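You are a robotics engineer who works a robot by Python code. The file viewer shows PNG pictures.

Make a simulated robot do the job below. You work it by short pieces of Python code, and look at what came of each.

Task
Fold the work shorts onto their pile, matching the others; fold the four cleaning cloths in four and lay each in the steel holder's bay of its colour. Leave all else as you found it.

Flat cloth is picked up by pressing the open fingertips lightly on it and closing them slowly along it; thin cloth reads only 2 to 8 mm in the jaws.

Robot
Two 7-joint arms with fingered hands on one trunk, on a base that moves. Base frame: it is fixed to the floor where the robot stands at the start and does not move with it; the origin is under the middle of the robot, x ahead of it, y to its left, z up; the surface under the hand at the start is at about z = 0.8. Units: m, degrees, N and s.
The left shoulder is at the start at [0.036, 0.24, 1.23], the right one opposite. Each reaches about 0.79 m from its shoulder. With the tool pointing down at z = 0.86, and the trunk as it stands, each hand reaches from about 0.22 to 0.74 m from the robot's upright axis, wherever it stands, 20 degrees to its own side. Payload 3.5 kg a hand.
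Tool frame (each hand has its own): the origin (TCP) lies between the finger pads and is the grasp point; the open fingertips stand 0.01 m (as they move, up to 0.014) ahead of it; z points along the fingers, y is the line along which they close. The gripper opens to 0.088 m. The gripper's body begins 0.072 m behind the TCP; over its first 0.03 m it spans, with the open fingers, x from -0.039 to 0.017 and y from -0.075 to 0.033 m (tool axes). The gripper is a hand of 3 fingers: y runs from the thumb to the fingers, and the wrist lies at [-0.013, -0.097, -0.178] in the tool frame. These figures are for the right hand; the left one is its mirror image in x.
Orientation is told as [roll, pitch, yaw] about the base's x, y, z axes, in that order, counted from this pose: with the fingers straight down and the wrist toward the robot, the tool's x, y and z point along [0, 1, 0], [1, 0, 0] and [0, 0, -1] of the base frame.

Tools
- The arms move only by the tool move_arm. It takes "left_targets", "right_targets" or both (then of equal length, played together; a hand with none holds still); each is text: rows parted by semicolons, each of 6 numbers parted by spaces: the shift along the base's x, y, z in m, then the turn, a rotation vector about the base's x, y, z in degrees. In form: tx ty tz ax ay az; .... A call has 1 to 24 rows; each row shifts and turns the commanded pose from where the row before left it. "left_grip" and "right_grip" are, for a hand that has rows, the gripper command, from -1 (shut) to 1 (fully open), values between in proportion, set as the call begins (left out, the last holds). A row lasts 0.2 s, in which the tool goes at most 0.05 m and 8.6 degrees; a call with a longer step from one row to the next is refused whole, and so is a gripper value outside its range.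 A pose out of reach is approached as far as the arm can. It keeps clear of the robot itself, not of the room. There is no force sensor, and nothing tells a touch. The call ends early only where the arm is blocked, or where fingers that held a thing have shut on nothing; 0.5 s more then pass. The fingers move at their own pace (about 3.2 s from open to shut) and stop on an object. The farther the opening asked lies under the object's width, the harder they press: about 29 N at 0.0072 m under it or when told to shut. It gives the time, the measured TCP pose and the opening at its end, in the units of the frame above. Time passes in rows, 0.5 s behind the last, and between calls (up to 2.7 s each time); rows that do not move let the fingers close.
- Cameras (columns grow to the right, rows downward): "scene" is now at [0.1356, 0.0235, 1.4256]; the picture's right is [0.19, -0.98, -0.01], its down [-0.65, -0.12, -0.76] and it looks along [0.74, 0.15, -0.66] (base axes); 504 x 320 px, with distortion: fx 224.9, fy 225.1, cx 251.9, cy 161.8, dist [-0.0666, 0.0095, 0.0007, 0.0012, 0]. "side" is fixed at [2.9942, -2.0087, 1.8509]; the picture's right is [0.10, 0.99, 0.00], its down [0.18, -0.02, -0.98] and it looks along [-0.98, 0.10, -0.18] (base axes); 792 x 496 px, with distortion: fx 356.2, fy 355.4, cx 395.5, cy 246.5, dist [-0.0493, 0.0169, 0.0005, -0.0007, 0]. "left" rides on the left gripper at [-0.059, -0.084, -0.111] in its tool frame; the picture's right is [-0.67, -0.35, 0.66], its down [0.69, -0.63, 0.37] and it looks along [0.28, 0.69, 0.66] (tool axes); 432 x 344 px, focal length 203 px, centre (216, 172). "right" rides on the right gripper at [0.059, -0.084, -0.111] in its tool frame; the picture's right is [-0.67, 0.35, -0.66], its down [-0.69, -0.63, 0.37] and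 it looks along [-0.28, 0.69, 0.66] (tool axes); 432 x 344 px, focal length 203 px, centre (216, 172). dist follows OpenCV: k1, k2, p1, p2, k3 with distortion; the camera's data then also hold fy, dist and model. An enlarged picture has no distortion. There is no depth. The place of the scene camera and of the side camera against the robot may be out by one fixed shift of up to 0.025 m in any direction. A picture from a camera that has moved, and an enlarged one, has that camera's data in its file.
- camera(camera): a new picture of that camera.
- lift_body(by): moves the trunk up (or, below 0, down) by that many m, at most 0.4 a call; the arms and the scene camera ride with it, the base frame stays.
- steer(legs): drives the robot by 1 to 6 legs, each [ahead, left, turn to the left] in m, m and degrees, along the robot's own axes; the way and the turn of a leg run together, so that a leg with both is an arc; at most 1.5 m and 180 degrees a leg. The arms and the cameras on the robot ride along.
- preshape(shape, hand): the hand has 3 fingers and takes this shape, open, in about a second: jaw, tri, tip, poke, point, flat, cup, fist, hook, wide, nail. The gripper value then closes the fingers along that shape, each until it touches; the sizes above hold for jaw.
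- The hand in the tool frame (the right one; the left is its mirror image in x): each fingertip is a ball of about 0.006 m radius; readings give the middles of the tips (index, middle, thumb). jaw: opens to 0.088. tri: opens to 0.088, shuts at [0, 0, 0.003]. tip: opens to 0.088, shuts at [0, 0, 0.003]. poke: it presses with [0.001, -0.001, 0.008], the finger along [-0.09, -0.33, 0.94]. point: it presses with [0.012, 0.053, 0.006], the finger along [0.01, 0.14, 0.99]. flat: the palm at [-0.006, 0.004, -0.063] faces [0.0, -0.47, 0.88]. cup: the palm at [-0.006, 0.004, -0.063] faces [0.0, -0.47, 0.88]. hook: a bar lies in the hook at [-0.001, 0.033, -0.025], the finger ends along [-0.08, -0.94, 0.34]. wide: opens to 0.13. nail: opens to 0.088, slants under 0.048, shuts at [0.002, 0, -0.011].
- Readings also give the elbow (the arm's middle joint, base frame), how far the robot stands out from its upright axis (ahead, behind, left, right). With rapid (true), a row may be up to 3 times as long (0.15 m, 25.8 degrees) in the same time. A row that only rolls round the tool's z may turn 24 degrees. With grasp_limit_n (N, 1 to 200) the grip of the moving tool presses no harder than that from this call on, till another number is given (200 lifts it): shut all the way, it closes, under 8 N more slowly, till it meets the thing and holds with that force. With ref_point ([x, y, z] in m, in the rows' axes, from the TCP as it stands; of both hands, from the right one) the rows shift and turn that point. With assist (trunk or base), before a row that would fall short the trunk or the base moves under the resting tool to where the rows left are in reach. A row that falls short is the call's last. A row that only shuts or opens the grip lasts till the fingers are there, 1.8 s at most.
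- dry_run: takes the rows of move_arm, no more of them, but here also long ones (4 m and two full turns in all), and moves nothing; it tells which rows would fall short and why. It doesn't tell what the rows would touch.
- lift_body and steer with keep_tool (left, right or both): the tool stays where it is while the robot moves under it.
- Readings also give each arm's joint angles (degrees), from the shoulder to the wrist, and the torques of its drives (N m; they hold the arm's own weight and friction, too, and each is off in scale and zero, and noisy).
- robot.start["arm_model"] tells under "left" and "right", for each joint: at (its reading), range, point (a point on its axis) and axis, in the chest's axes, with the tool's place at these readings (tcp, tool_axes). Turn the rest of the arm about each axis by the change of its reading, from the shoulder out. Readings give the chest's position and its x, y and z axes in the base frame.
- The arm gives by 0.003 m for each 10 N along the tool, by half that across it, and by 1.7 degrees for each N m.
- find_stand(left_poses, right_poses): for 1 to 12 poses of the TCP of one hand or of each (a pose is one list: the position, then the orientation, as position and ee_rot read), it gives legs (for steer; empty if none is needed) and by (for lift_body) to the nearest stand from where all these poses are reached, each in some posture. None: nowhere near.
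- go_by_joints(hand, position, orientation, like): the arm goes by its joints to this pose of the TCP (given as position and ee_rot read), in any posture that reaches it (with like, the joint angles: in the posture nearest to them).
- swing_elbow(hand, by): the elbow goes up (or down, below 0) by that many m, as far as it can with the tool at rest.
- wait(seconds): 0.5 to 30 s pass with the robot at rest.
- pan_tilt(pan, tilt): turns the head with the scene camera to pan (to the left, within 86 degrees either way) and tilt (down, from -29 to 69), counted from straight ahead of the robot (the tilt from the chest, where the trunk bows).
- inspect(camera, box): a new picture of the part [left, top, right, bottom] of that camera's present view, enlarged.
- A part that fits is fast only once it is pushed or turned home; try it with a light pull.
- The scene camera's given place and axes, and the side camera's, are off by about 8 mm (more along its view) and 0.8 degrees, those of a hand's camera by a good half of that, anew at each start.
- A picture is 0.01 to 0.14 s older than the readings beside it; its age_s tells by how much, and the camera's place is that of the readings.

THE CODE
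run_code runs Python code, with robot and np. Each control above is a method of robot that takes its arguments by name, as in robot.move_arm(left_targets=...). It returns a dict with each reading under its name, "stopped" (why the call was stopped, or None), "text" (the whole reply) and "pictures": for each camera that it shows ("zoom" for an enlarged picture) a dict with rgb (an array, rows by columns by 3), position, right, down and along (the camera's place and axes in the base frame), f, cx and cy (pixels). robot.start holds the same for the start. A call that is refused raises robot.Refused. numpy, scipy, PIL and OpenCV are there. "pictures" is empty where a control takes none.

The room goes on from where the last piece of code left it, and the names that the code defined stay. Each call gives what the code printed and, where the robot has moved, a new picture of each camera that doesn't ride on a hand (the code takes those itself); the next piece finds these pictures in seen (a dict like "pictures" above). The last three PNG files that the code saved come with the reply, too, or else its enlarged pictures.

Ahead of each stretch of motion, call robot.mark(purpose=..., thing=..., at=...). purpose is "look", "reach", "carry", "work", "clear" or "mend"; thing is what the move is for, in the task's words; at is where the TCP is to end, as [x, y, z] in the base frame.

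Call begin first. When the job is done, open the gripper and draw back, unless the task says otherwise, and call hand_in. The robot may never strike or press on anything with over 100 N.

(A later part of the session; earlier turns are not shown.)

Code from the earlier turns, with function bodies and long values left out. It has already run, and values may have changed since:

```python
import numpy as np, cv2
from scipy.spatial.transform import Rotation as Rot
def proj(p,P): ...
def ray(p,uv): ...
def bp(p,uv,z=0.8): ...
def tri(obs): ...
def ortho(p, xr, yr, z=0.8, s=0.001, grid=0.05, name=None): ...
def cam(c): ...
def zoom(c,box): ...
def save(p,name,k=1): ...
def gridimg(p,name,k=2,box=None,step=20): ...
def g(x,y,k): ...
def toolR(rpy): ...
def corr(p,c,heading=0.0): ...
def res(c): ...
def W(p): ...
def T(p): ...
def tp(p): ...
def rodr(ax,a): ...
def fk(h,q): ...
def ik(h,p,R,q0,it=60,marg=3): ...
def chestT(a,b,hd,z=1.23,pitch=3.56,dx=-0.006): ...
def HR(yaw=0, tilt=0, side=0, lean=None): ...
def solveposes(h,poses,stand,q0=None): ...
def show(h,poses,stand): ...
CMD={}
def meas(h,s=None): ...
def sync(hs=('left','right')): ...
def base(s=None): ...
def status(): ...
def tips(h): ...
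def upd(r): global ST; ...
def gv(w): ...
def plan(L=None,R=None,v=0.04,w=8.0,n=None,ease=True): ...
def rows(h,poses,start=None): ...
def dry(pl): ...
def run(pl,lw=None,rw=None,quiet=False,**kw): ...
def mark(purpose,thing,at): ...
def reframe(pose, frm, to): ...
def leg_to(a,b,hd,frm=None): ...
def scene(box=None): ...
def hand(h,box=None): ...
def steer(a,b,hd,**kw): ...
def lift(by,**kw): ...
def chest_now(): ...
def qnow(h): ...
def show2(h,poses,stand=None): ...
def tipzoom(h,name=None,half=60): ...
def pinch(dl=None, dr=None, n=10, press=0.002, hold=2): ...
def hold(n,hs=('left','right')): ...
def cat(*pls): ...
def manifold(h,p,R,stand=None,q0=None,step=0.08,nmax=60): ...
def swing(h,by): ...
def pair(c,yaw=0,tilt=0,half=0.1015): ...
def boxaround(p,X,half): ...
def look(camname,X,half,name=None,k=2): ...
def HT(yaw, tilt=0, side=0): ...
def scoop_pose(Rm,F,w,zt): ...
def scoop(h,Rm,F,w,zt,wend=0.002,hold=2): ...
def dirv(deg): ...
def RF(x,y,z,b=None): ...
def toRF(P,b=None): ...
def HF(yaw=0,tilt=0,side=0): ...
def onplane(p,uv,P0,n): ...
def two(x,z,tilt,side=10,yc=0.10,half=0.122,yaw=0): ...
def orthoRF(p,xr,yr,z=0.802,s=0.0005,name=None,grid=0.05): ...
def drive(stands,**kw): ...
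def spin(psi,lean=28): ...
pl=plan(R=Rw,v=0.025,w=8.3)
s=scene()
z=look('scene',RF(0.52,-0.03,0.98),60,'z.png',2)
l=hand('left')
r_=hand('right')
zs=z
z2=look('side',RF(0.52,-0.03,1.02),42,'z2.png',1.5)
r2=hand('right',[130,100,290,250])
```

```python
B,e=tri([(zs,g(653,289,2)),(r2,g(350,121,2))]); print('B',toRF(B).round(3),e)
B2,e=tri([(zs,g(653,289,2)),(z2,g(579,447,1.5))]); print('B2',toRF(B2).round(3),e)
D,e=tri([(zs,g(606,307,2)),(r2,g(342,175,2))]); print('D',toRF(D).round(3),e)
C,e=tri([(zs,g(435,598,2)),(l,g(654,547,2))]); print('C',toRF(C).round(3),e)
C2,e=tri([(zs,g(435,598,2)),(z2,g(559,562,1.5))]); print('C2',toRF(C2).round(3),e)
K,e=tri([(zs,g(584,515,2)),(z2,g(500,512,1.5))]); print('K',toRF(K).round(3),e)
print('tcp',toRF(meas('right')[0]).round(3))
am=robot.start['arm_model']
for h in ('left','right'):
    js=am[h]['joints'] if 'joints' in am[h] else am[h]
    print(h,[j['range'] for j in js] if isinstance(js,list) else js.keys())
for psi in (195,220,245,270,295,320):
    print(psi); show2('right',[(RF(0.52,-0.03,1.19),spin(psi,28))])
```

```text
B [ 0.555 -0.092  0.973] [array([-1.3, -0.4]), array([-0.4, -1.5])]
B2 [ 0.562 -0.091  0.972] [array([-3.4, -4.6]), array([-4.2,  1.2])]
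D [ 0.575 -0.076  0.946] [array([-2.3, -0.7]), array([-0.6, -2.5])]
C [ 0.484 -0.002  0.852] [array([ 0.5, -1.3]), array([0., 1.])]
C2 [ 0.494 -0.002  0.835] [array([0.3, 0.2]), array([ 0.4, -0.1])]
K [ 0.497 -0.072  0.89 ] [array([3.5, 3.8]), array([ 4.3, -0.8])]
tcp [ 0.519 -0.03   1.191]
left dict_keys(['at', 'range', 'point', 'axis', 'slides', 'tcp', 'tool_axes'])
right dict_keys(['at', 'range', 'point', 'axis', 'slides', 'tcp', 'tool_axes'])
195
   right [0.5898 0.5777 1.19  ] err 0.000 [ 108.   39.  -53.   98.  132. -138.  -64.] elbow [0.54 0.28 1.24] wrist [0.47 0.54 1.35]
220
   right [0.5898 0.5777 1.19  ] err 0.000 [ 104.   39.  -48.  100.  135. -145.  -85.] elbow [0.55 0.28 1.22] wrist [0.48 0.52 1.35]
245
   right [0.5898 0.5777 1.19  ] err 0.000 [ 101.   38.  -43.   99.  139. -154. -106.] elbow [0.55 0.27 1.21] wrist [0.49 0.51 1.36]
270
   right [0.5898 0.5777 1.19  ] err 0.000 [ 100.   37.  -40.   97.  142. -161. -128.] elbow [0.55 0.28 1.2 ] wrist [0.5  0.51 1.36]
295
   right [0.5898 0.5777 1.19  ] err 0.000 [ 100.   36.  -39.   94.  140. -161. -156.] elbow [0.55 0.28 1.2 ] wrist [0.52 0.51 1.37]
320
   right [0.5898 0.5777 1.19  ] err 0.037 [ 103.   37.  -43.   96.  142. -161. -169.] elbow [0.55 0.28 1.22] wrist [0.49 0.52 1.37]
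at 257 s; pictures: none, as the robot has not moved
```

```python
for h in ('left','right'): print(h,am[h]['range'])
c,Rc=chest_now()
def armpts(h,p,R,q0=None):
    q=qnow(h) if q0 is None else q0
    q,e=ik(h,Rc.T@(np.array(p)-c),Rc.T@R,q); pts=fk(h,q)[2]@Rc.T+c
    return q,e,np.array([toRF(x) for x in pts])
for (x0,y0,z0) in [(0.56,0.10,1.20),(0.52,0.16,1.22),(0.56,0.04,1.22)]:
    q,e,P=armpts('right',RF(x0,y0,z0),CMD['right'][1]); print('R',(x0,y0,z0),'err %.3f'%e,np.degrees(q).round(),P[3].round(2),P[5].round(2))
    Bp=np.array([x0+0.036,y0-0.062,z0-0.218])
    for side in (-45,-65,-80):
        q=qnow('left')
        for yaw in (0,30,60,90,105,120,135):
            q,e,P=armpts('left',RF(*Bp),HF(yaw,0,side),q)
            if yaw>=90: print('   L',side,yaw,'err %.3f'%e,np.degrees(q).round(),P[3].round(2),P[5].round(2))
```

```text
left [[-66.0, 170.0], [-23.0, 147.0], [-147.0, 147.0], [2.0, 144.0], [-164.0, 164.0], [-164.0, 164.0], [-172.0, 172.0]]
right [[-66.0, 170.0], [-23.0, 147.0], [-147.0, 147.0], [2.0, 144.0], [-164.0, 164.0], [-164.0, 164.0], [-172.0, 172.0]]
R (0.56, 0.1, 1.2) err 0.000 [ 115.   12.  -49.   62.  115. -136.  -76.] [ 0.36 -0.14  1.24] [0.44 0.1  1.36]
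   L -45 90 err 0.000 [  58.  -17.  -14.   80.   -3. -137.  169.] [0.27 0.1  0.95] [ 0.46 -0.06  1.1 ]
   L -45 105 err 0.037 [  59.  -20.   -8.   76.  -12. -135.  169.] [0.27 0.09 0.96] [ 0.48 -0.06  1.1 ]
   L -45 120 err 0.081 [  60.  -20.   -5.   74.  -16. -135.  169.] [0.27 0.09 0.97] [ 0.49 -0.05  1.1 ]
   L -45 135 err 0.125 [  62.  -20.   -0.   72.  -20. -136.  169.] [0.28 0.09 0.97] [ 0.51 -0.04  1.1 ]
   L -65 90 err 0.000 [  46.  -19.  -20.   85.  -31. -112.  167.] [0.23 0.11 0.92] [ 0.43 -0.06  1.05]
   L -65 105 err 0.038 [  49.  -20.  -17.   81.  -34. -117.  169.] [0.24 0.1  0.93] [ 0.44 -0.06  1.05]
   L -65 120 err 0.081 [  50.  -20.  -14.   80.  -35. -121.  169.] [0.24 0.1  0.93] [ 0.45 -0.06  1.05]
   L -65 135 err 0.124 [  52.  -20.  -11.   78.  -38. -126.  169.] [0.25 0.1  0.94] [ 0.47 -0.05  1.06]
   L -80 90 err 0.010 [ 38. -20. -21.  86. -52. -93. 169.] [0.2  0.11 0.9 ] [ 0.41 -0.05  1.  ]
   L -80 105 err 0.049 [  41.  -20.  -19.   84.  -50. -102.  169.] [0.21 0.1  0.9 ] [ 0.42 -0.05  1.02]
   L -80 120 err 0.089 [  44.  -20.  -18.   82.  -50. -110.  169.] [0.22 0.1  0.91] [ 0.44 -0.06  1.02]
   L -80 135 err 0.128 [  47.  -20.  -16.   79.  -51. -117.  169.] [0.23 0.1  0.92] [ 0.45 -0.06  1.03]
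R (0.52, 0.16, 1.22) err 0.000 [ 124.    3.  -50.   51.  117. -135.  -75.] [ 0.32 -0.09  1.26] [0.4  0.16 1.38]
   L -45 90 err 0.000 [  50.  -11.  -18.  100.    8. -152.  169.] [0.26 0.14 0.92] [0.42 0.   1.12]
   L -45 105 err 0.012 [  53.  -20.   -9.   91.  -12. -146.  169.] [0.25 0.1  0.94] [ 0.45 -0.02  1.12]
   L -45 120 err 0.054 [  54.  -20.   -6.   88.  -18. -145.  169.] [0.26 0.1  0.94] [ 0.46 -0.01  1.11]
   L -45 135 err 0.096 [  56.  -20.   -2.   86.  -24. -144.  169.] [0.26 0.1  0.95] [ 0.48 -0.    1.11]
   L -65 90 err 0.000 [  41.   -8.  -26.  105.  -17. -126.  166.] [0.23 0.16 0.89] [0.39 0.   1.07]
   L -65 105 err 0.007 [  43.  -20.  -17.   94.  -35. -124.  169.] [0.22 0.1  0.91] [ 0.42 -0.03  1.07]
   L -65 120 err 0.049 [  45.  -20.  -14.   91.  -38. -128.  169.] [0.23 0.1  0.91] [ 0.43 -0.03  1.07]
   L -65 135 err 0.091 [  47.  -20.  -11.   88.  -41. -131.  169.] [0.24 0.1  0.92] [ 0.45 -0.02  1.07]
   L -80 90 err 0.000 [ 27. -20. -21. 104. -55. -88. 158.] [0.16 0.12 0.87] [0.38 0.   1.02]
   L -80 105 err 0.018 [  35.  -20.  -20.   96.  -54. -105.  169.] [0.19 0.11 0.89] [ 0.4  -0.02  1.03]
   L -80 120 err 0.056 [  38.  -20.  -18.   93.  -54. -114.  169.] [0.2  0.11 0.9 ] [ 0.42 -0.03  1.04]
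   L -80 135 err 0.094 [  42.  -20.  -15.   89.  -55. -121.  169.] [0.22 0.11 0.91] [ 0.43 -0.03  1.04]
R (0.56, 0.04, 1.22) err 0.000 [ 114.   23.  -51.   73.  124. -140.  -73.] [ 0.37 -0.2   1.25] [0.44 0.04 1.38]
   L -45 90 err 0.021 [  64.  -20.  -15.   73.   -2. -136.  169.] [0.28 0.08 0.98] [ 0.46 -0.1   1.12]
   L -45 105 err 0.065 [  64.  -20.  -12.   71.   -7. -135.  169.] [0.28 0.08 0.98] [ 0.47 -0.09  1.11]
   L -45 120 err 0.110 [  65.  -20.   -9.   70.  -11. -135.  169.] [0.28 0.08 0.98] [ 0.48 -0.08  1.11]
   L -45 135 err 0.154 [  66.  -20.   -5.   68.  -15. -136.  169.] [0.29 0.08 0.99] [ 0.49 -0.07  1.11]
   L -65 90 err 0.020 [  53.  -20.  -23.   79.  -26. -116.  169.] [0.25 0.09 0.94] [ 0.42 -0.1   1.07]
   L -65 105 err 0.064 [  54.  -20.  -21.   78.  -28. -120.  169.] [0.25 0.09 0.94] [ 0.43 -0.09  1.07]
   L -65 120 err 0.107 [  55.  -20.  -19.   76.  -30. -124.  169.] [0.26 0.09 0.95] [ 0.44 -0.09  1.07]
   L -65 135 err 0.150 [  56.  -20.  -17.   75.  -33. -128.  169.] [0.26 0.09 0.95] [ 0.45 -0.09  1.07]
   L -80 90 err 0.030 [ 44. -20. -25.  83. -44. -99. 169.] [0.22 0.1  0.91] [ 0.41 -0.09  1.03]
   L -80 105 err 0.070 [  47.  -20.  -24.   81.  -44. -107.  169.] [0.23 0.1  0.92] [ 0.42 -0.09  1.04]
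   L -80 120 err 0.110 [  49.  -20.  -23.   78.  -45. -114.  169.] [0.24 0.1  0.93] [ 0.42 -0.09  1.04]
   L -80 135 err 0.149 [  51.  -20.  -22.   75.  -47. -120.  169.] [0.24 0.09 0.93] [ 0.43 -0.09  1.04]
at 257 s; pictures: none, as the robot has not moved
```

```python
tz=tipzoom('right','t.png',40)
off=np.array([0.036,-0.062,-0.218])
for (x0,y0,z0) in [(0.56,0.12,1.20),(0.56,0.07,1.20)]:
    q,e,P=armpts('right',RF(x0,y0,z0),CMD['right'][1]); print('R',(x0,y0,z0),'err %.3f'%e,np.degrees(q).round(),P[3].round(2),P[5].round(2))
    Bp=np.array([x0,y0,z0])+off
    for side in (45,60,75):
        q=qnow('left')
        for p,R in [((0.43,0.14,1.0),HF(-10,20,-25)),((0.44,0.05,1.0),HF(-25,20,10)),(Bp,HF(-45,0,side))]:
            q,e,P=armpts('left',RF(*p),R,q)
        print('   L',side,'err %.3f'%e,np.degrees(q).round(),P[3].round(2),P[5].round(2))
print('lay poses')
q=qnow('left')
for p,R in [((0.38,0.05,1.10),HF(-90,15,12)),((0.38,0.16,0.925),HF(-90,8,10)),((0.38,0.0,0.821),HF(-90,-22,10))]:
    q,e,P=armpts('left',RF(*p),R,q); print('   L',p,'err %.3f'%e,np.degrees(q).round(),P[3].round(2),P[5].round(2))
for yaw in (180,135,90,45,0,-45,-90):
  q=qnow('right')
  for lean in (15,):
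    for p in [(0.62,0.05,1.10),(0.62,0.16,0.925),(0.62,0.0,0.821)]:
        R=Rot.from_euler('z',base()[2],degrees=True).as_matrix()@Rot.from_euler('y',-lean,degrees=True).as_matrix()@HT(yaw,0)
        q,e,P=armpts('right',RF(*p),R,q); print('   R',yaw,p,'err %.3f'%e,np.degrees(q).round(),P[3].round(2),P[5].round(2))
```

```text
R (0.56, 0.12, 1.2) err 0.000 [ 117.    8.  -48.   56.  112. -135.  -79.] [ 0.35 -0.12  1.24] [0.44 0.12 1.36]
   L 45 err 0.000 [  69.   28.  -48.  102.   50. -108.   39.] [0.35 0.3  1.03] [0.44 0.04 1.12]
   L 60 err 0.000 [  72.   29.  -59.  103.   40. -110.   43.] [0.36 0.3  1.04] [0.42 0.02 1.08]
   L 75 err 0.000 [  75.   29.  -71.  102.   31. -114.   47.] [0.36 0.29 1.05] [0.41 0.01 1.04]
R (0.56, 0.07, 1.2) err 0.000 [ 113.   18.  -50.   70.  119. -138.  -73.] [ 0.37 -0.17  1.24] [0.44 0.07 1.36]
   L 45 err 0.000 [  74.   22.  -52.   95.   50. -109.   43.] [0.36 0.26 1.04] [ 0.44 -0.01  1.12]
   L 60 err 0.000 [  77.   22.  -63.   95.   41. -112.   47.] [0.37 0.25 1.05] [ 0.42 -0.03  1.08]
   L 75 err 0.000 [  80.   21.  -74.   94.   33. -116.   50.] [0.37 0.24 1.06] [ 0.41 -0.04  1.04]
lay poses
   L (0.38, 0.05, 1.1) err 0.000 [ 68.  57. -27. 130. 119. -79.  12.] [0.31 0.43 1.1 ] [0.36 0.19 1.25]
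   L (0.38, 0.16, 0.925) err 0.000 [ 30.  63. -20. 130. 113. -77. -18.] [0.18 0.49 1.01] [0.36 0.28 1.09]
   L (0.38, 0.0, 0.821) err 0.000 [  62.   28.  -65.  113.   84. -101.   27.] [0.33 0.31 0.99] [0.36 0.02 1.02]
   R 180 (0.62, 0.05, 1.1) err 0.105 [ 117.    1.  -66.    5.  158. -161.  -76.] [ 0.34 -0.08  1.22] [0.59 0.03 1.28]
   R 180 (0.62, 0.16, 0.925) err 0.107 [ 105.  -11.  -29.    5.   89. -114. -105.] [ 0.33 -0.06  1.16] [0.58 0.09 1.14]
   R 180 (0.62, 0.0, 0.821) err 0.060 [  91.   -3.  -14.    5.   70. -114. -118.] [ 0.36 -0.12  1.11] [ 0.62 -0.03  1.04]
   R 135 (0.62, 0.05, 1.1) err 0.034 [ 115.    5.  -47.    5.  141. -126.  -64.] [ 0.35 -0.11  1.23] [ 0.62 -0.02  1.28]
   R 135 (0.62, 0.16, 0.925) err 0.067 [101.  -9. -52.   5. 124. -96. -79.] [ 0.33 -0.07  1.13] [0.58 0.07 1.1 ]
   R 135 (0.62, 0.0, 0.821) err 0.019 [ 83.   8. -50.  22. 118. -98. -85.] [ 0.36 -0.17  1.07] [ 0.63 -0.07  1.01]
   R 90 (0.62, 0.05, 1.1) err 0.000 [100.  23. -48.  52. 118. -89. -21.] [ 0.38 -0.22  1.18] [ 0.59 -0.05  1.27]
   R 90 (0.62, 0.16, 0.925) err 0.000 [ 96.  -4. -49.  20. 104. -67. -45.] [ 0.35 -0.1   1.11] [0.59 0.06 1.1 ]
   R 90 (0.62, 0.0, 0.821) err 0.000 [ 71.  22. -52.  55. 101. -64. -45.] [ 0.35 -0.26  1.02] [ 0.59 -0.1   1.  ]
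   R 45 (0.62, 0.05, 1.1) err 0.000 [ 96.  30. -53.  78.  83. -80.  41.] [ 0.38 -0.26  1.16] [ 0.52 -0.03  1.26]
   R 45 (0.62, 0.16, 0.925) err 0.000 [ 87.   7. -63.  57.  59. -60.  41.] [ 0.37 -0.16  1.08] [0.52 0.08 1.08]
   R 45 (0.62, 0.0, 0.821) err 0.000 [ 69.  30. -66.  77.  52. -48.  36.] [ 0.35 -0.3   1.02] [ 0.52 -0.08  0.98]
   R 0 (0.62, 0.05, 1.1) err 0.153 [ 104.   23.  -74.  103.  102. -161. -169.] [ 0.38 -0.21  1.19] [0.35 0.07 1.18]
   R 0 (0.62, 0.16, 0.925) err 0.324 [  71.  -20.  -20.   62.   87. -161. -169.] [ 0.29 -0.07  1.01] [0.45 0.14 1.12]
   R 0 (0.62, 0.0, 0.821) err 0.426 [  65.   -3.  -28.   72.  107. -161. -169.] [ 0.32 -0.15  0.98] [0.49 0.05 1.08]
   R -45 (0.62, 0.05, 1.1) err 0.053 [ 106.   13.  -63.   69.  111. -161. -169.] [ 0.37 -0.16  1.19] [0.46 0.11 1.24]
   R -45 (0.62, 0.16, 0.925) err 0.147 [  90.   -1.  -63.   55.   76. -145. -169.] [ 0.35 -0.12  1.08] [0.47 0.15 1.08]
   R -45 (0.62, 0.0, 0.821) err 0.145 [ 118.    0. -144.   79.   85.  -63. -169.] [ 0.35 -0.1   1.19] [0.45 0.02 0.95]
   R -90 (0.62, 0.05, 1.1) err 0.024 [ 115.   -7.  -43.   18.   92. -152. -169.] [ 0.32 -0.06  1.21] [0.53 0.13 1.26]
   R -90 (0.62, 0.16, 0.925) err 0.074 [ 105.  -15.  -80.   21.  100. -117. -169.] [ 0.31 -0.04  1.13] [0.49 0.18 1.1 ]
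   R -90 (0.62, 0.0, 0.821) err 0.024 [  86.   -2.  -72.   32.   82. -121. -169.] [ 0.34 -0.12  1.06] [0.54 0.08 0.99]
at 257 s; pictures: t.png
```

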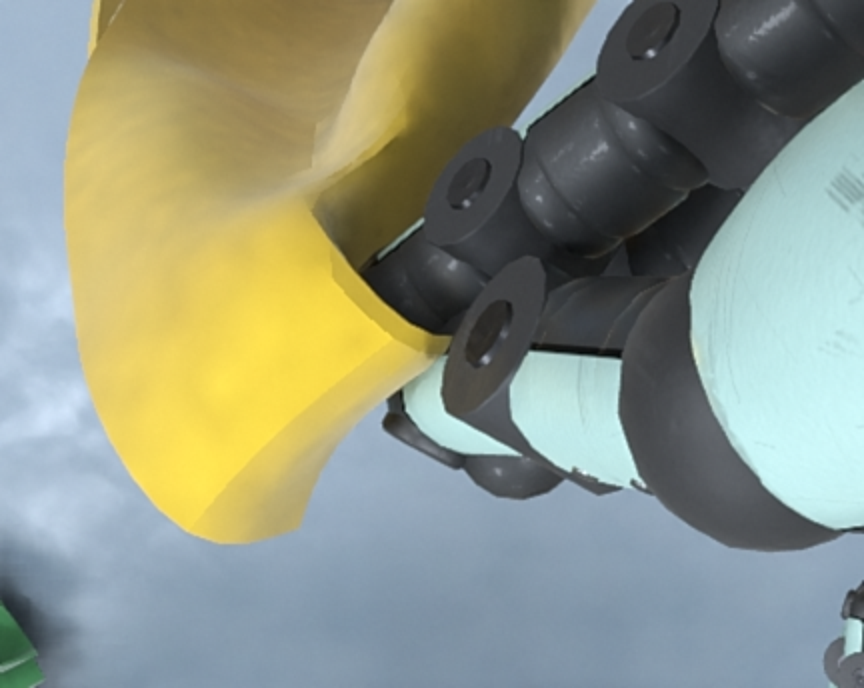

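```python
Rr=CMD['right'][1]
Lw=[(RF(0.445,0.14,0.995),HF(-8,18,-32)),(RF(0.435,0.02,1.01),HF(-24,18,10)),(RF(0.48,-0.07,1.02),HF(-40,5,45)),(RF(0.545,-0.055,1.014),HF(-45,0,60))]
Rw=[(RF(0.535,-0.015,1.195),Rr),(RF(0.55,0.03,1.20),Rr),(RF(0.55,0.05,1.20),Rr),(RF(0.55,0.05,1.20),Rr)]
pl=plan(L=Lw,R=Rw)
dry(pl)
q=qnow('left')
for (p,R),(pr,Rr_) in list(zip(pl['left'],pl['right']))[::2]:
    q,e,P=armpts('left',p,R,q); print(toRF(p).round(3),'err %.3f'%e,np.degrees(q).round(),P[3].round(2),P[5].round(2),toRF(pr).round(3))
```

```text
17 rows; dry: every row is in reach
left fingertips at the last pose, as now bent (base frame): [[0.782, 0.335, 1.008], [0.787, 0.34, 1.02], [0.744, 0.37, 1.013]]
right fingertips at the last pose, as now bent (base frame): [[0.763, 0.451, 1.2], [0.757, 0.466, 1.201], [0.76, 0.459, 1.201]]
[0.507 0.169 0.978] err 0.000 [ 28.  60. -16. 117.  87. -49.  71.] [0.18 0.49 1.  ] [0.41 0.32 1.07] [ 0.522 -0.029  1.191]
[0.461 0.157 0.989] err 0.000 [ 26.  65. -16. 134.  67. -57.  86.] [0.17 0.5  1.01] [0.34 0.29 1.09] [ 0.531 -0.022  1.193]
[0.441 0.128 0.997] err 0.004 [  27.   18.   -0.  141.   70. -113.   72.] [0.19 0.32 0.87] [0.32 0.24 1.11] [ 0.537 -0.01   1.196]
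[0.434 0.082 1.003] err 0.006 [  32.  -20.   -1.  141.   49. -137.   46.] [0.18 0.12 0.88] [0.31 0.16 1.13] [0.543 0.008 1.198]
[0.434 0.034 1.008] err 0.000 [  34.  -17.  -19.  137.   34. -136.   45.] [0.19 0.13 0.88] [0.3  0.09 1.15] [0.549 0.026 1.2  ]
[ 0.44  -0.008  1.013] err 0.000 [  41.  -15.  -29.  127.   27. -138.   44.] [0.22 0.12 0.9 ] [0.3  0.02 1.15] [0.551 0.037 1.2  ]
[ 0.457 -0.05   1.018] err 0.000 [  50.  -15.  -35.  114.   25. -139.   42.] [0.25 0.11 0.92] [ 0.3  -0.05  1.15] [0.55  0.047 1.2  ]
[ 0.492 -0.071  1.019] err 0.000 [  60.  -11.  -39.  101.   25. -134.   37.] [0.28 0.12 0.95] [ 0.33 -0.09  1.14] [0.55 0.05 1.2 ]
[ 0.545 -0.055  1.014] err 0.000 [  66.   -1.  -45.   94.   25. -124.   32.] [0.32 0.16 0.98] [ 0.37 -0.09  1.11] [0.55 0.05 1.2 ]
at 257 s; pictures: scene, side
```

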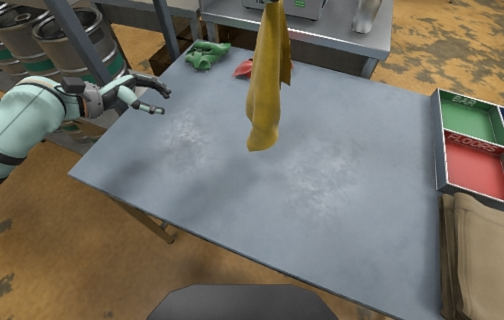

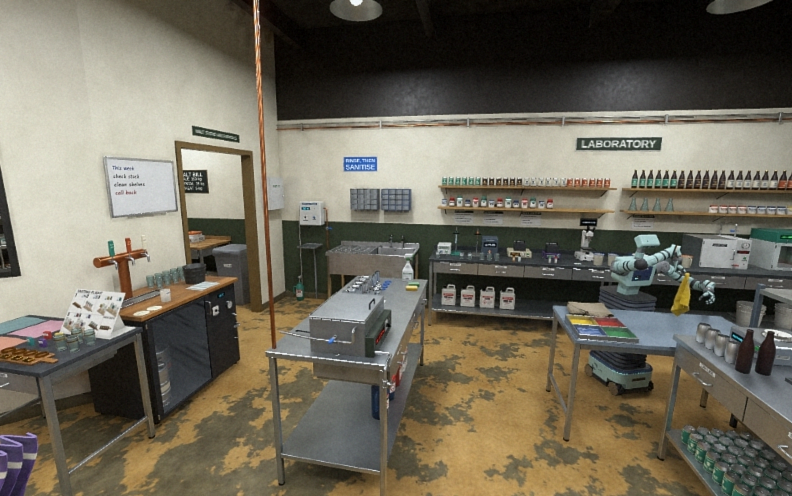

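```python
Lw=[(RF(0.485,0.14,0.99),HF(-10,6,-32)),(RF(0.475,0.02,1.005),HF(-26,6,10)),(RF(0.515,-0.07,1.018),HF(-41,2,45)),(RF(0.578,-0.058,1.014),HF(-45,0,60))]
Rw=[(RF(0.56,-0.015,1.195),Rr),(RF(0.585,0.03,1.20),Rr),(RF(0.585,0.05,1.20),Rr),(RF(0.585,0.05,1.20),Rr)]
pl=plan(L=Lw,R=Rw)
r=dry(pl)
q=qnow('left')
for (p,R),(pr,Rr_) in list(zip(pl['left'],pl['right']))[::2]:
    q,e,P=armpts('left',p,R,q); print(toRF(p).round(3),'err %.3f'%e,np.degrees(q).round(),P[3].round(2),P[5].round(2),toRF(pr).round(3))
if 'every row is in reach' in r['text']:
    mark('reach','yellow cloth',RF(0.615,-0.012,0.985))
    run(pl,lw=0.034)
    Bg=RF(0.621,-0.012,0.982)
    zs=look('scene',Bg,40,'z.png',2)
    l=hand('left'); save(l,'l.png',2)
    r2=look('right',Bg,60,'r2.png',2)
```

```text
17 rows; dry: every row is in reach
left fingertips at the last pose, as now bent (base frame): [[0.816, 0.334, 1.008], [0.82, 0.34, 1.02], [0.777, 0.369, 1.013]]
right fingertips at the last pose, as now bent (base frame): [[0.798, 0.454, 1.2], [0.792, 0.468, 1.201], [0.795, 0.462, 1.201]]
[0.514 0.168 0.977] err 0.000 [ 31.  60. -17. 115.  90. -51.  69.] [0.19 0.48 1.  ] [0.42 0.32 1.07] [ 0.527 -0.029  1.191]
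[0.492 0.152 0.986] err 0.000 [ 38.  64. -23. 123.  83. -61.  78.] [0.21 0.49 1.03] [0.4  0.29 1.11] [ 0.552 -0.021  1.194]
[0.48  0.124 0.993] err 0.000 [ 50.  63. -32. 128.  79. -75.  85.] [0.25 0.47 1.05] [0.39 0.23 1.14] [ 0.565 -0.007  1.196]
[0.474 0.081 0.998] err 0.000 [ 65.  55. -44. 128.  78. -93.  93.] [0.31 0.43 1.08] [0.37 0.16 1.16] [0.575 0.01  1.198]
[0.474 0.034 1.003] err 0.000 [  79.   45.  -55.  124.   81. -108.   97.] [0.35 0.36 1.1 ] [0.37 0.08 1.17] [0.583 0.026 1.2  ]
[ 0.479 -0.007  1.009] err 0.000 [  89.   34.  -64.  117.   82. -119.   97.] [0.38 0.29 1.13] [0.36 0.01 1.17] [0.586 0.037 1.2  ]
[ 0.493 -0.05   1.016] err 0.000 [  96.   24.  -69.  106.   81. -123.   91.] [0.38 0.23 1.15] [ 0.35 -0.06  1.16] [0.586 0.047 1.2  ]
[ 0.526 -0.071  1.018] err 0.000 [  99.   17.  -74.   96.   72. -121.   77.] [0.38 0.19 1.15] [ 0.37 -0.1   1.14] [0.585 0.05  1.2  ]
[ 0.578 -0.058  1.014] err 0.000 [  98.   17.  -79.   88.   60. -112.   63.] [0.38 0.19 1.14] [ 0.41 -0.09  1.11] [0.585 0.05  1.2  ]
t 261.1 base [ 0.097  0.41  22.1  ] chest z 1.1384 stopped None
  left [0.6535 0.5737 1.0143] off [-0.5  0.1  0.3] 0.4deg w 0.033 elbow [0.376 0.731 1.147] q [98.6, 17.3, -78.9, 89.0, 60.6, -112.8, 63.7]
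  right [0.6184 0.6767 1.2002] off [-1.5  0.4  0.2] 0.3deg w 0.0 elbow [0.506 0.379 1.233] q [111.4, 19.0, -48.2, 68.0, 116.6, -137.7, -78.0]
at 263 s; pictures: scene, side, z.png, l.png, r2.png
```

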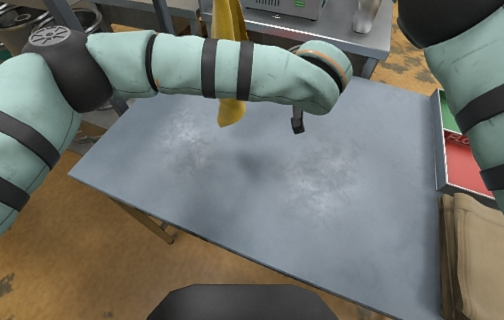

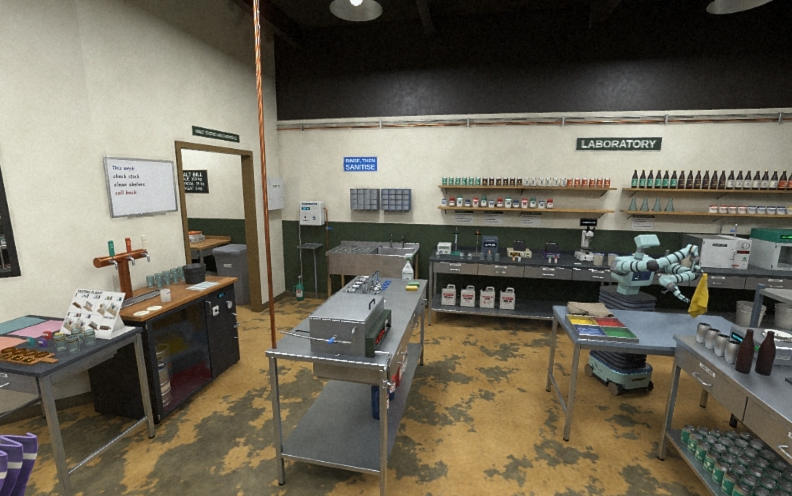

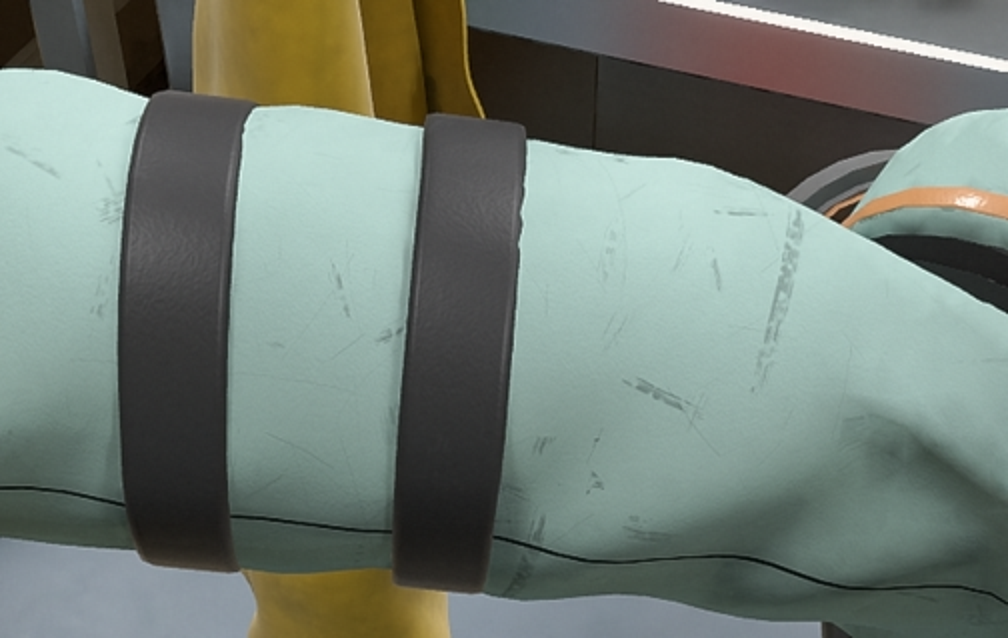

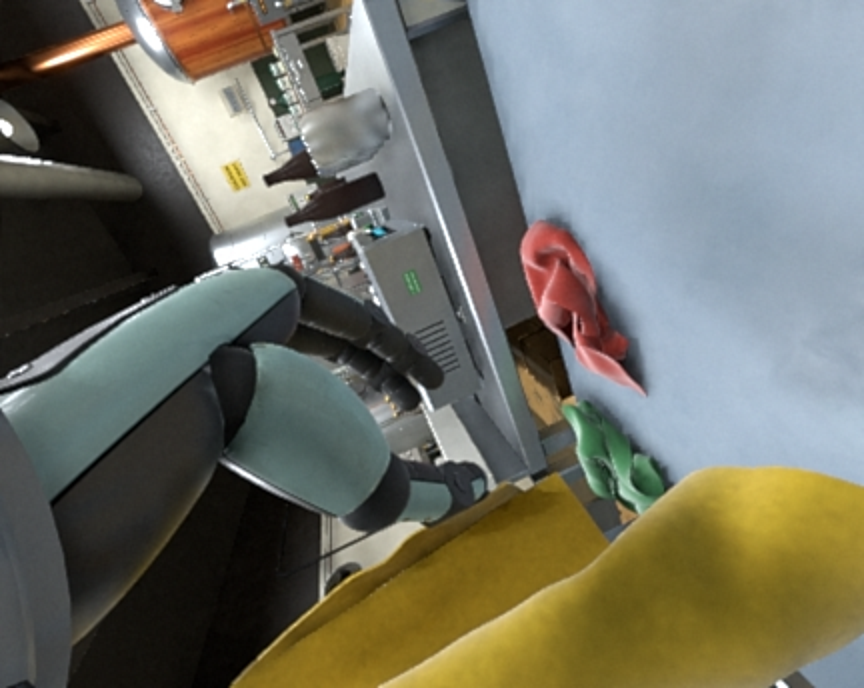

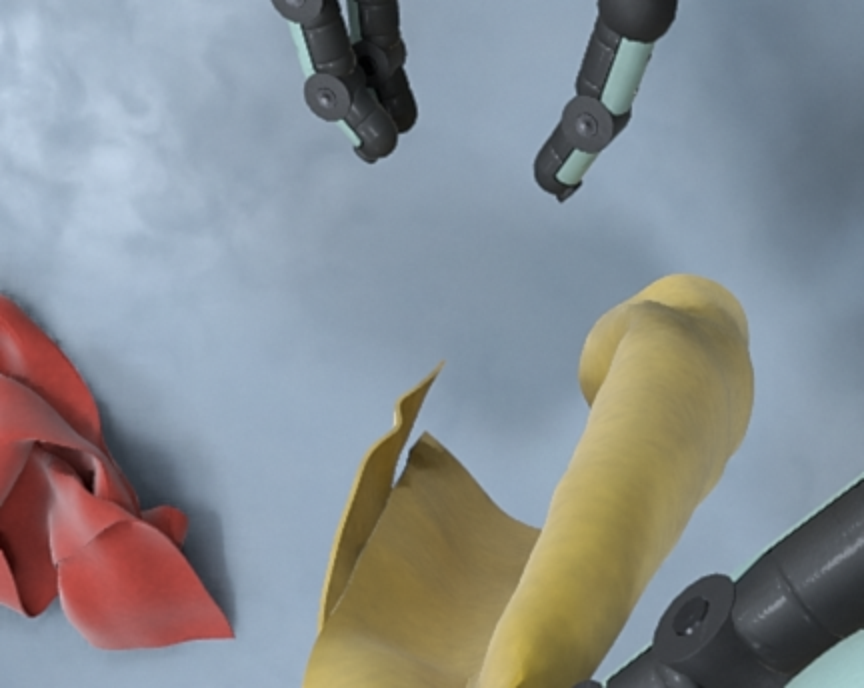

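```python
l2=hand('left',[200,200,320,296]); save(l2,'l2.png',2)
r3=look('right',RF(0.625,-0.005,0.985),26,'r3.png',2)
z2=look('side',RF(0.61,-0.012,1.0),25,'z2.png',1.5)
B,e=tri([(l,g(508,484,2)),(r2,g(443,362,2))]); print('B',toRF(B).round(3),e)
D,e=tri([(l,g(557,475,2)),(r2,g(426,432,2))]); print('D',toRF(D).round(3),e)
print([toRF(t).round(3) for t in tips('left')])
for t in tips('left'): print((proj(r2,t)+0.5)*2,(proj(l,t)+0.5)*2)
```

```text
B [ 0.618 -0.008  0.997] [array([0.6, 1. ]), array([-1.5, -1.2])]
D [0.641 0.008 0.968] [array([0.5, 0.7]), array([-1.1, -0.8])]
[array([ 0.594, -0.073,  1.008]), array([ 0.599, -0.069,  1.019]), array([ 0.562, -0.039,  1.013])]
[385.9893  98.4419] [437.6789 373.4879]
[364.1273 117.84  ] [415.361  391.6873]
[550.5924 154.7815] [473.5635 476.3084]
at 263 s; pictures: l2.png, r3.png, z2.png
```

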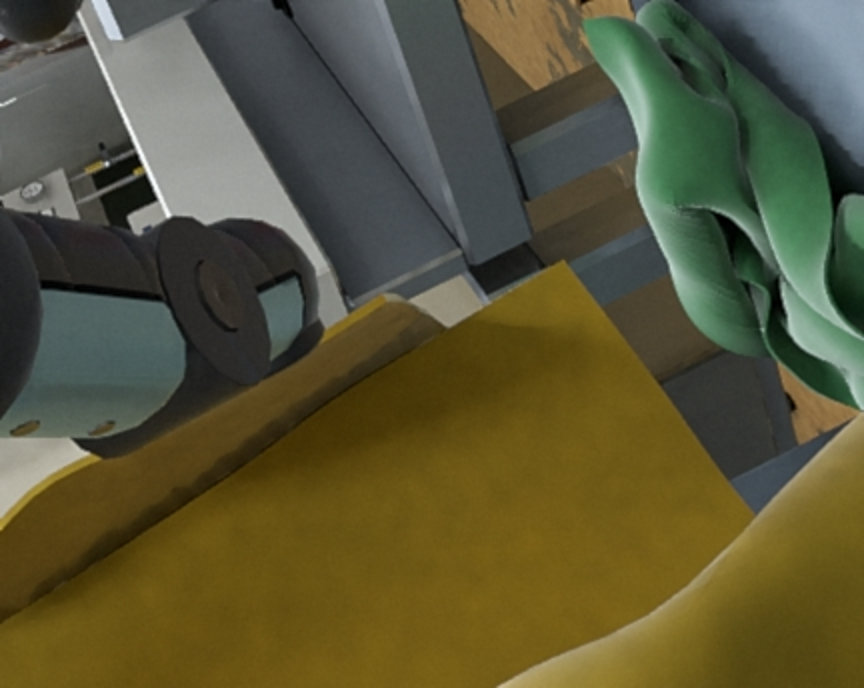

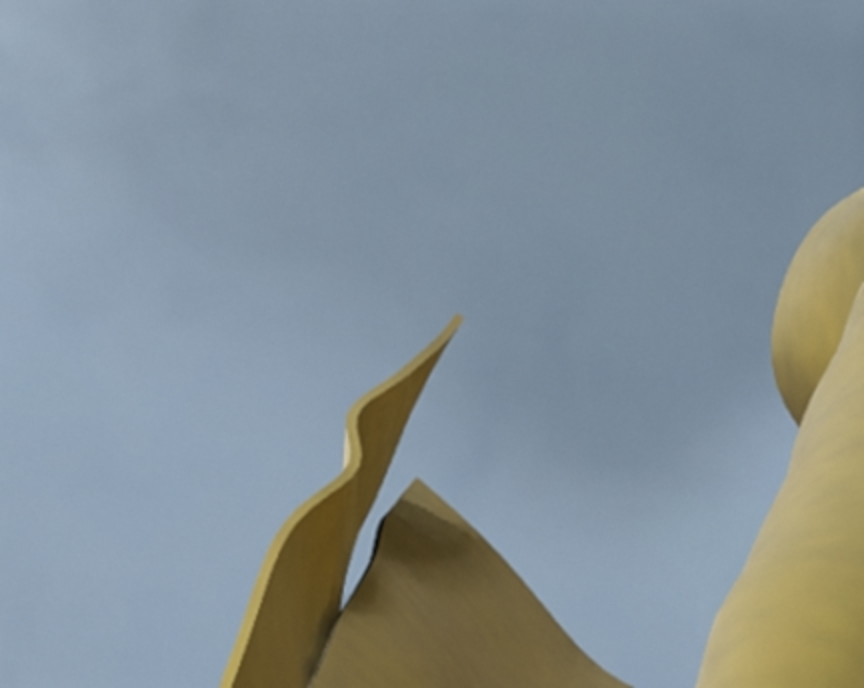

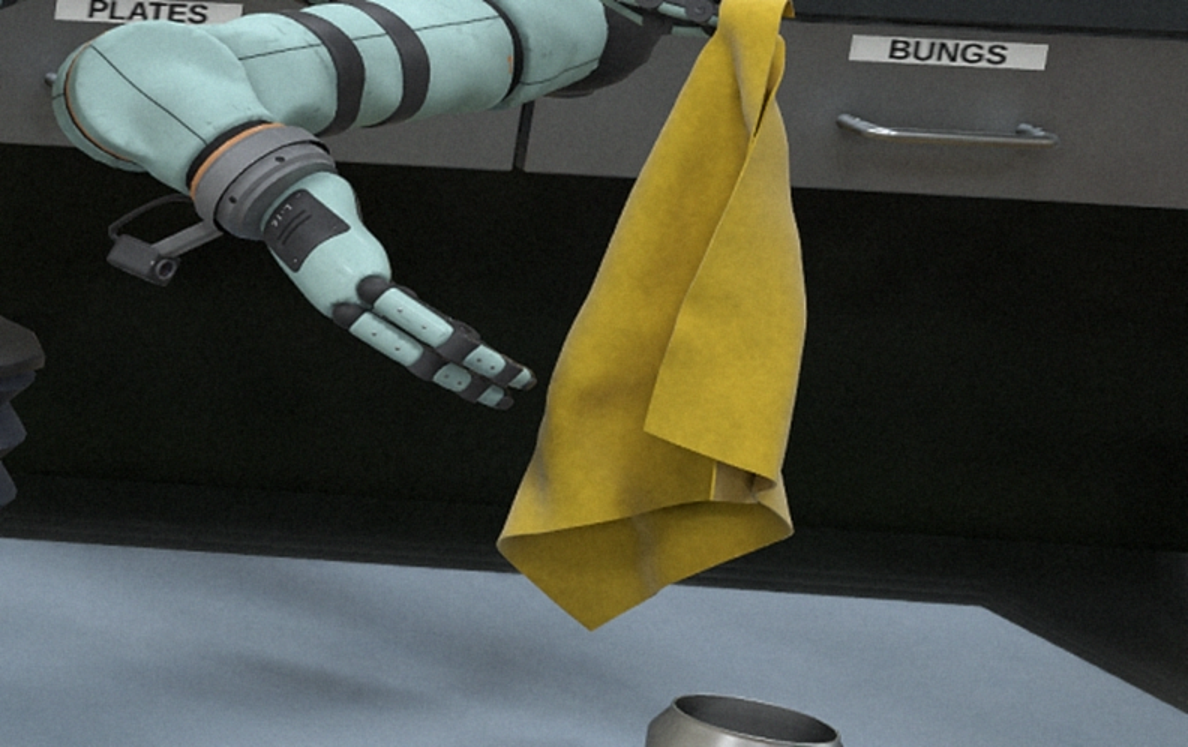

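```python
tl=tips('left')
print('side tips',[((proj(z2,t)+0.5)*1.5).round() for t in tl])
print('l2 tips',[((proj(l2,t)+0.5)*2).round() for t in tl])
B,e=tri([(l2,g(386,296,2)),(r3,g(459,316,2))]); print('B',toRF(B).round(4),e)
D,e=tri([(l2,g(566,261,2)),(r3,g(417,479,2))]); print('D',toRF(D).round(4),e)
print('B in side',(proj(z2,B)+0.5)*1.5,'D',(proj(z2,D)+0.5)*1.5)
Bc,e=tri([(l2,g(386,296,2)),(r2,g(443-8,362-16,2))]); print('Bc',toRF(Bc).round(4),e,(proj(z2,Bc)+0.5)*1.5)
r4=look('right',meas('left')[0],26,'r4.png',2)
print('r4 tips',[((proj(r4,t)+0.5)*2).round() for t in tl], 'px per mm',r4['f']*2/np.linalg.norm(r4['position']-tl[0])/1000)
```

```text
side tips [array([470., 367.]), array([489., 348.]), array([464., 333.])]
l2 tips [array([135., -98.]), array([ 55., -32.]), array([263., 271.])]
B [ 0.6176 -0.0087  0.9973] [array([2.8, 4.4]), array([-4.1, -3.4])]
D [0.6415 0.0078 0.9675] [array([2. , 3.1]), array([-3. , -2.3])]
B in side [618.1728 394.7224] D [684.0907 464.589 ]
Bc [ 0.6168 -0.0115  0.9977] [array([-2.3, -3.6]), array([1.5, 1.1])] [612.064  393.6837]
r4 tips [array([266., 304.]), array([216., 349.]), array([643., 433.])] px per mm 7.904426805572881
at 263 s; pictures: r4.png
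```

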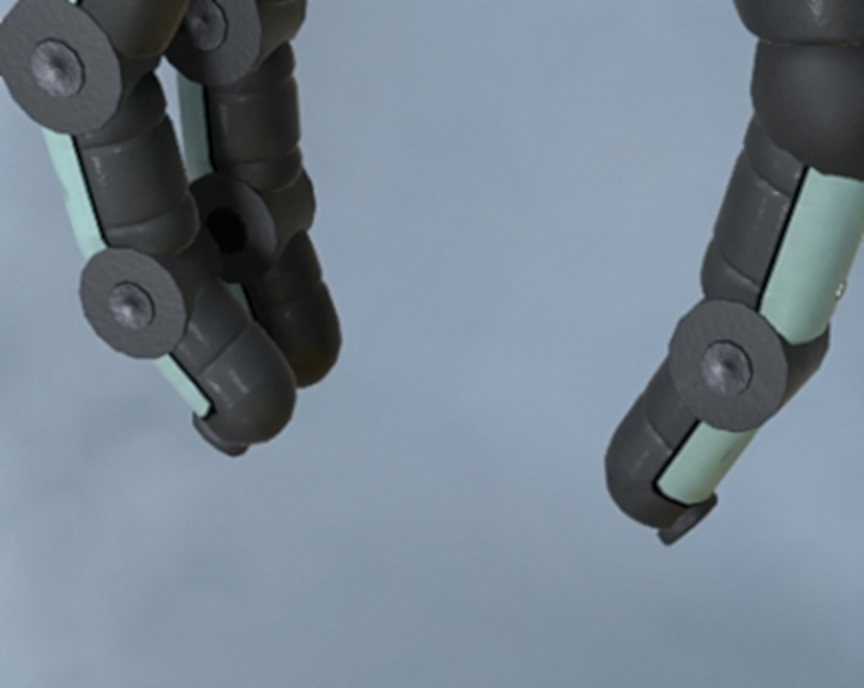

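```python
tg=RF(0.6283,-0.0033,1.007)
mark('reach','yellow cloth',tg)
pl=plan(L=[(RF(0.606,-0.022,1.009),HF(-49,0,60)),(tg,HF(-50,0,60))],v=0.025)
run(pl)
r4=look('right',tg,30,'r4.png',2)
tz=tipzoom('left','t.png',45)
z2=look('side',RF(0.61,-0.012,1.0),20,'z2.png',1.5)
```

```text
t 264.3 base [ 0.097  0.41  22.1  ] chest z 1.1378 stopped None
  left [0.6793 0.6441 1.0068] off [-0.8  0.9 -0.2] 0.3deg w 0.033 elbow [0.355 0.787 1.154] q [97.0, 28.7, -81.7, 91.3, 51.7, -94.0, 52.0]
  right [0.6184 0.6771 1.2003] off [-1.5  0.8  0.3] 0.3deg w 0.0 elbow [0.506 0.379 1.233] q [111.6, 19.1, -48.2, 68.0, 116.7, -137.7, -78.0]
at 264 s; pictures: scene, side, r4.png, t.png, z2.png
```

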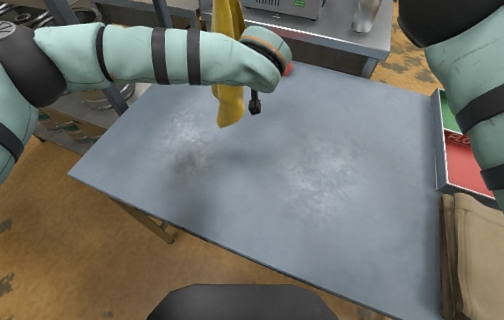

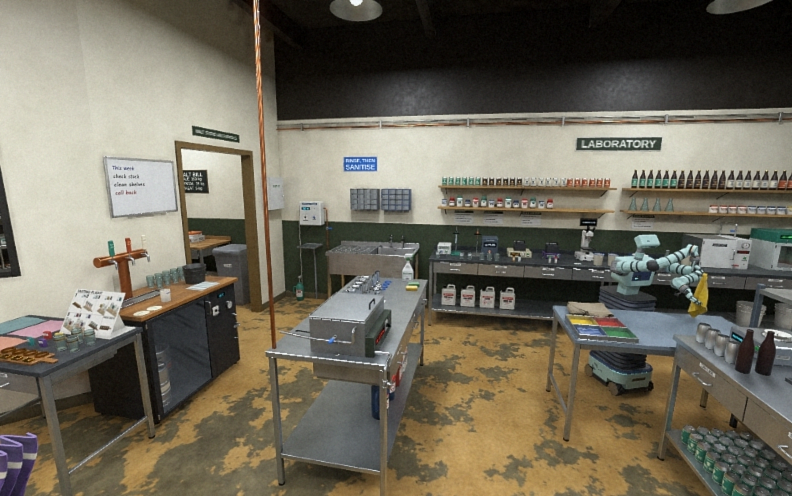

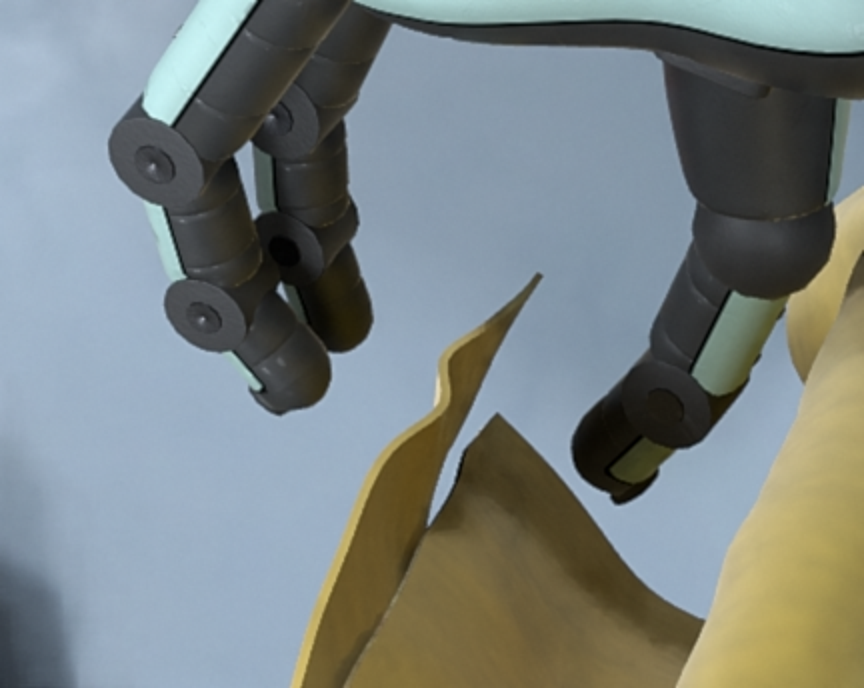

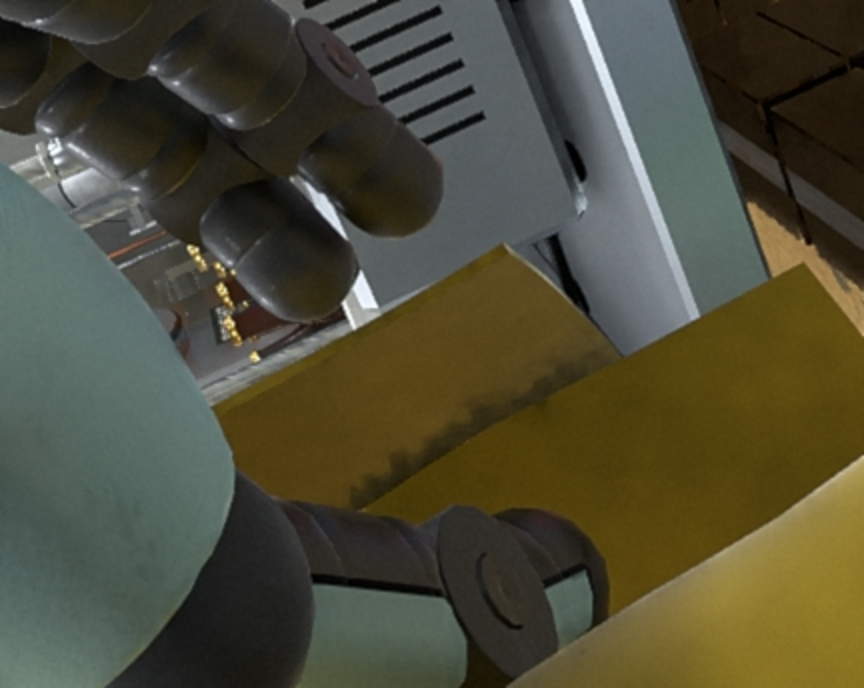

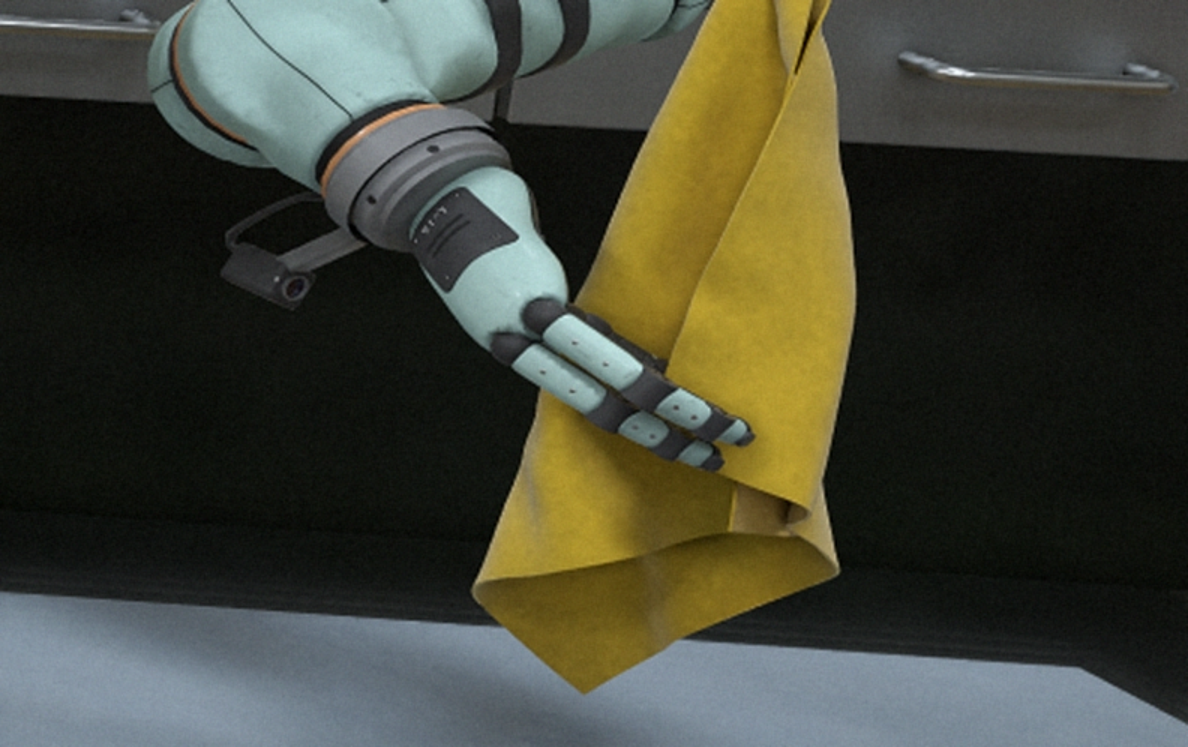

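```python
p,R=CMD['left']; d=RF(0.6283-0.0035,-0.0033-0.0028,1.0085)-p
pl={'left':[(p+d*min(i/2,1),R) for i in range(1,9)]}
run(pl,lw=0)
r4=look('right',tg,30,'r4.png',2)
tz=tipzoom('left','t.png',45)
z2=look('side',RF(0.61,-0.012,1.0),20,'z2.png',1.5)
```

```text
t 266.5 base [ 0.097  0.41  22.1  ] chest z 1.1378 stopped None
  left [0.6769 0.6396 1.0085] off [-1.1  0.5  0. ] 0.2deg w 0.0 elbow [0.356 0.785 1.154] q [97.1, 28.3, -81.4, 91.7, 52.3, -95.1, 52.6]
  right [0.6183 0.677  1.2003] off [-1.6  0.7  0.3] 0.3deg w 0.0 elbow [0.506 0.379 1.233] q [111.5, 19.1, -48.2, 68.0, 116.7, -137.7, -78.0]
at 268 s; pictures: scene, side, r4.png, t.png, z2.png
```

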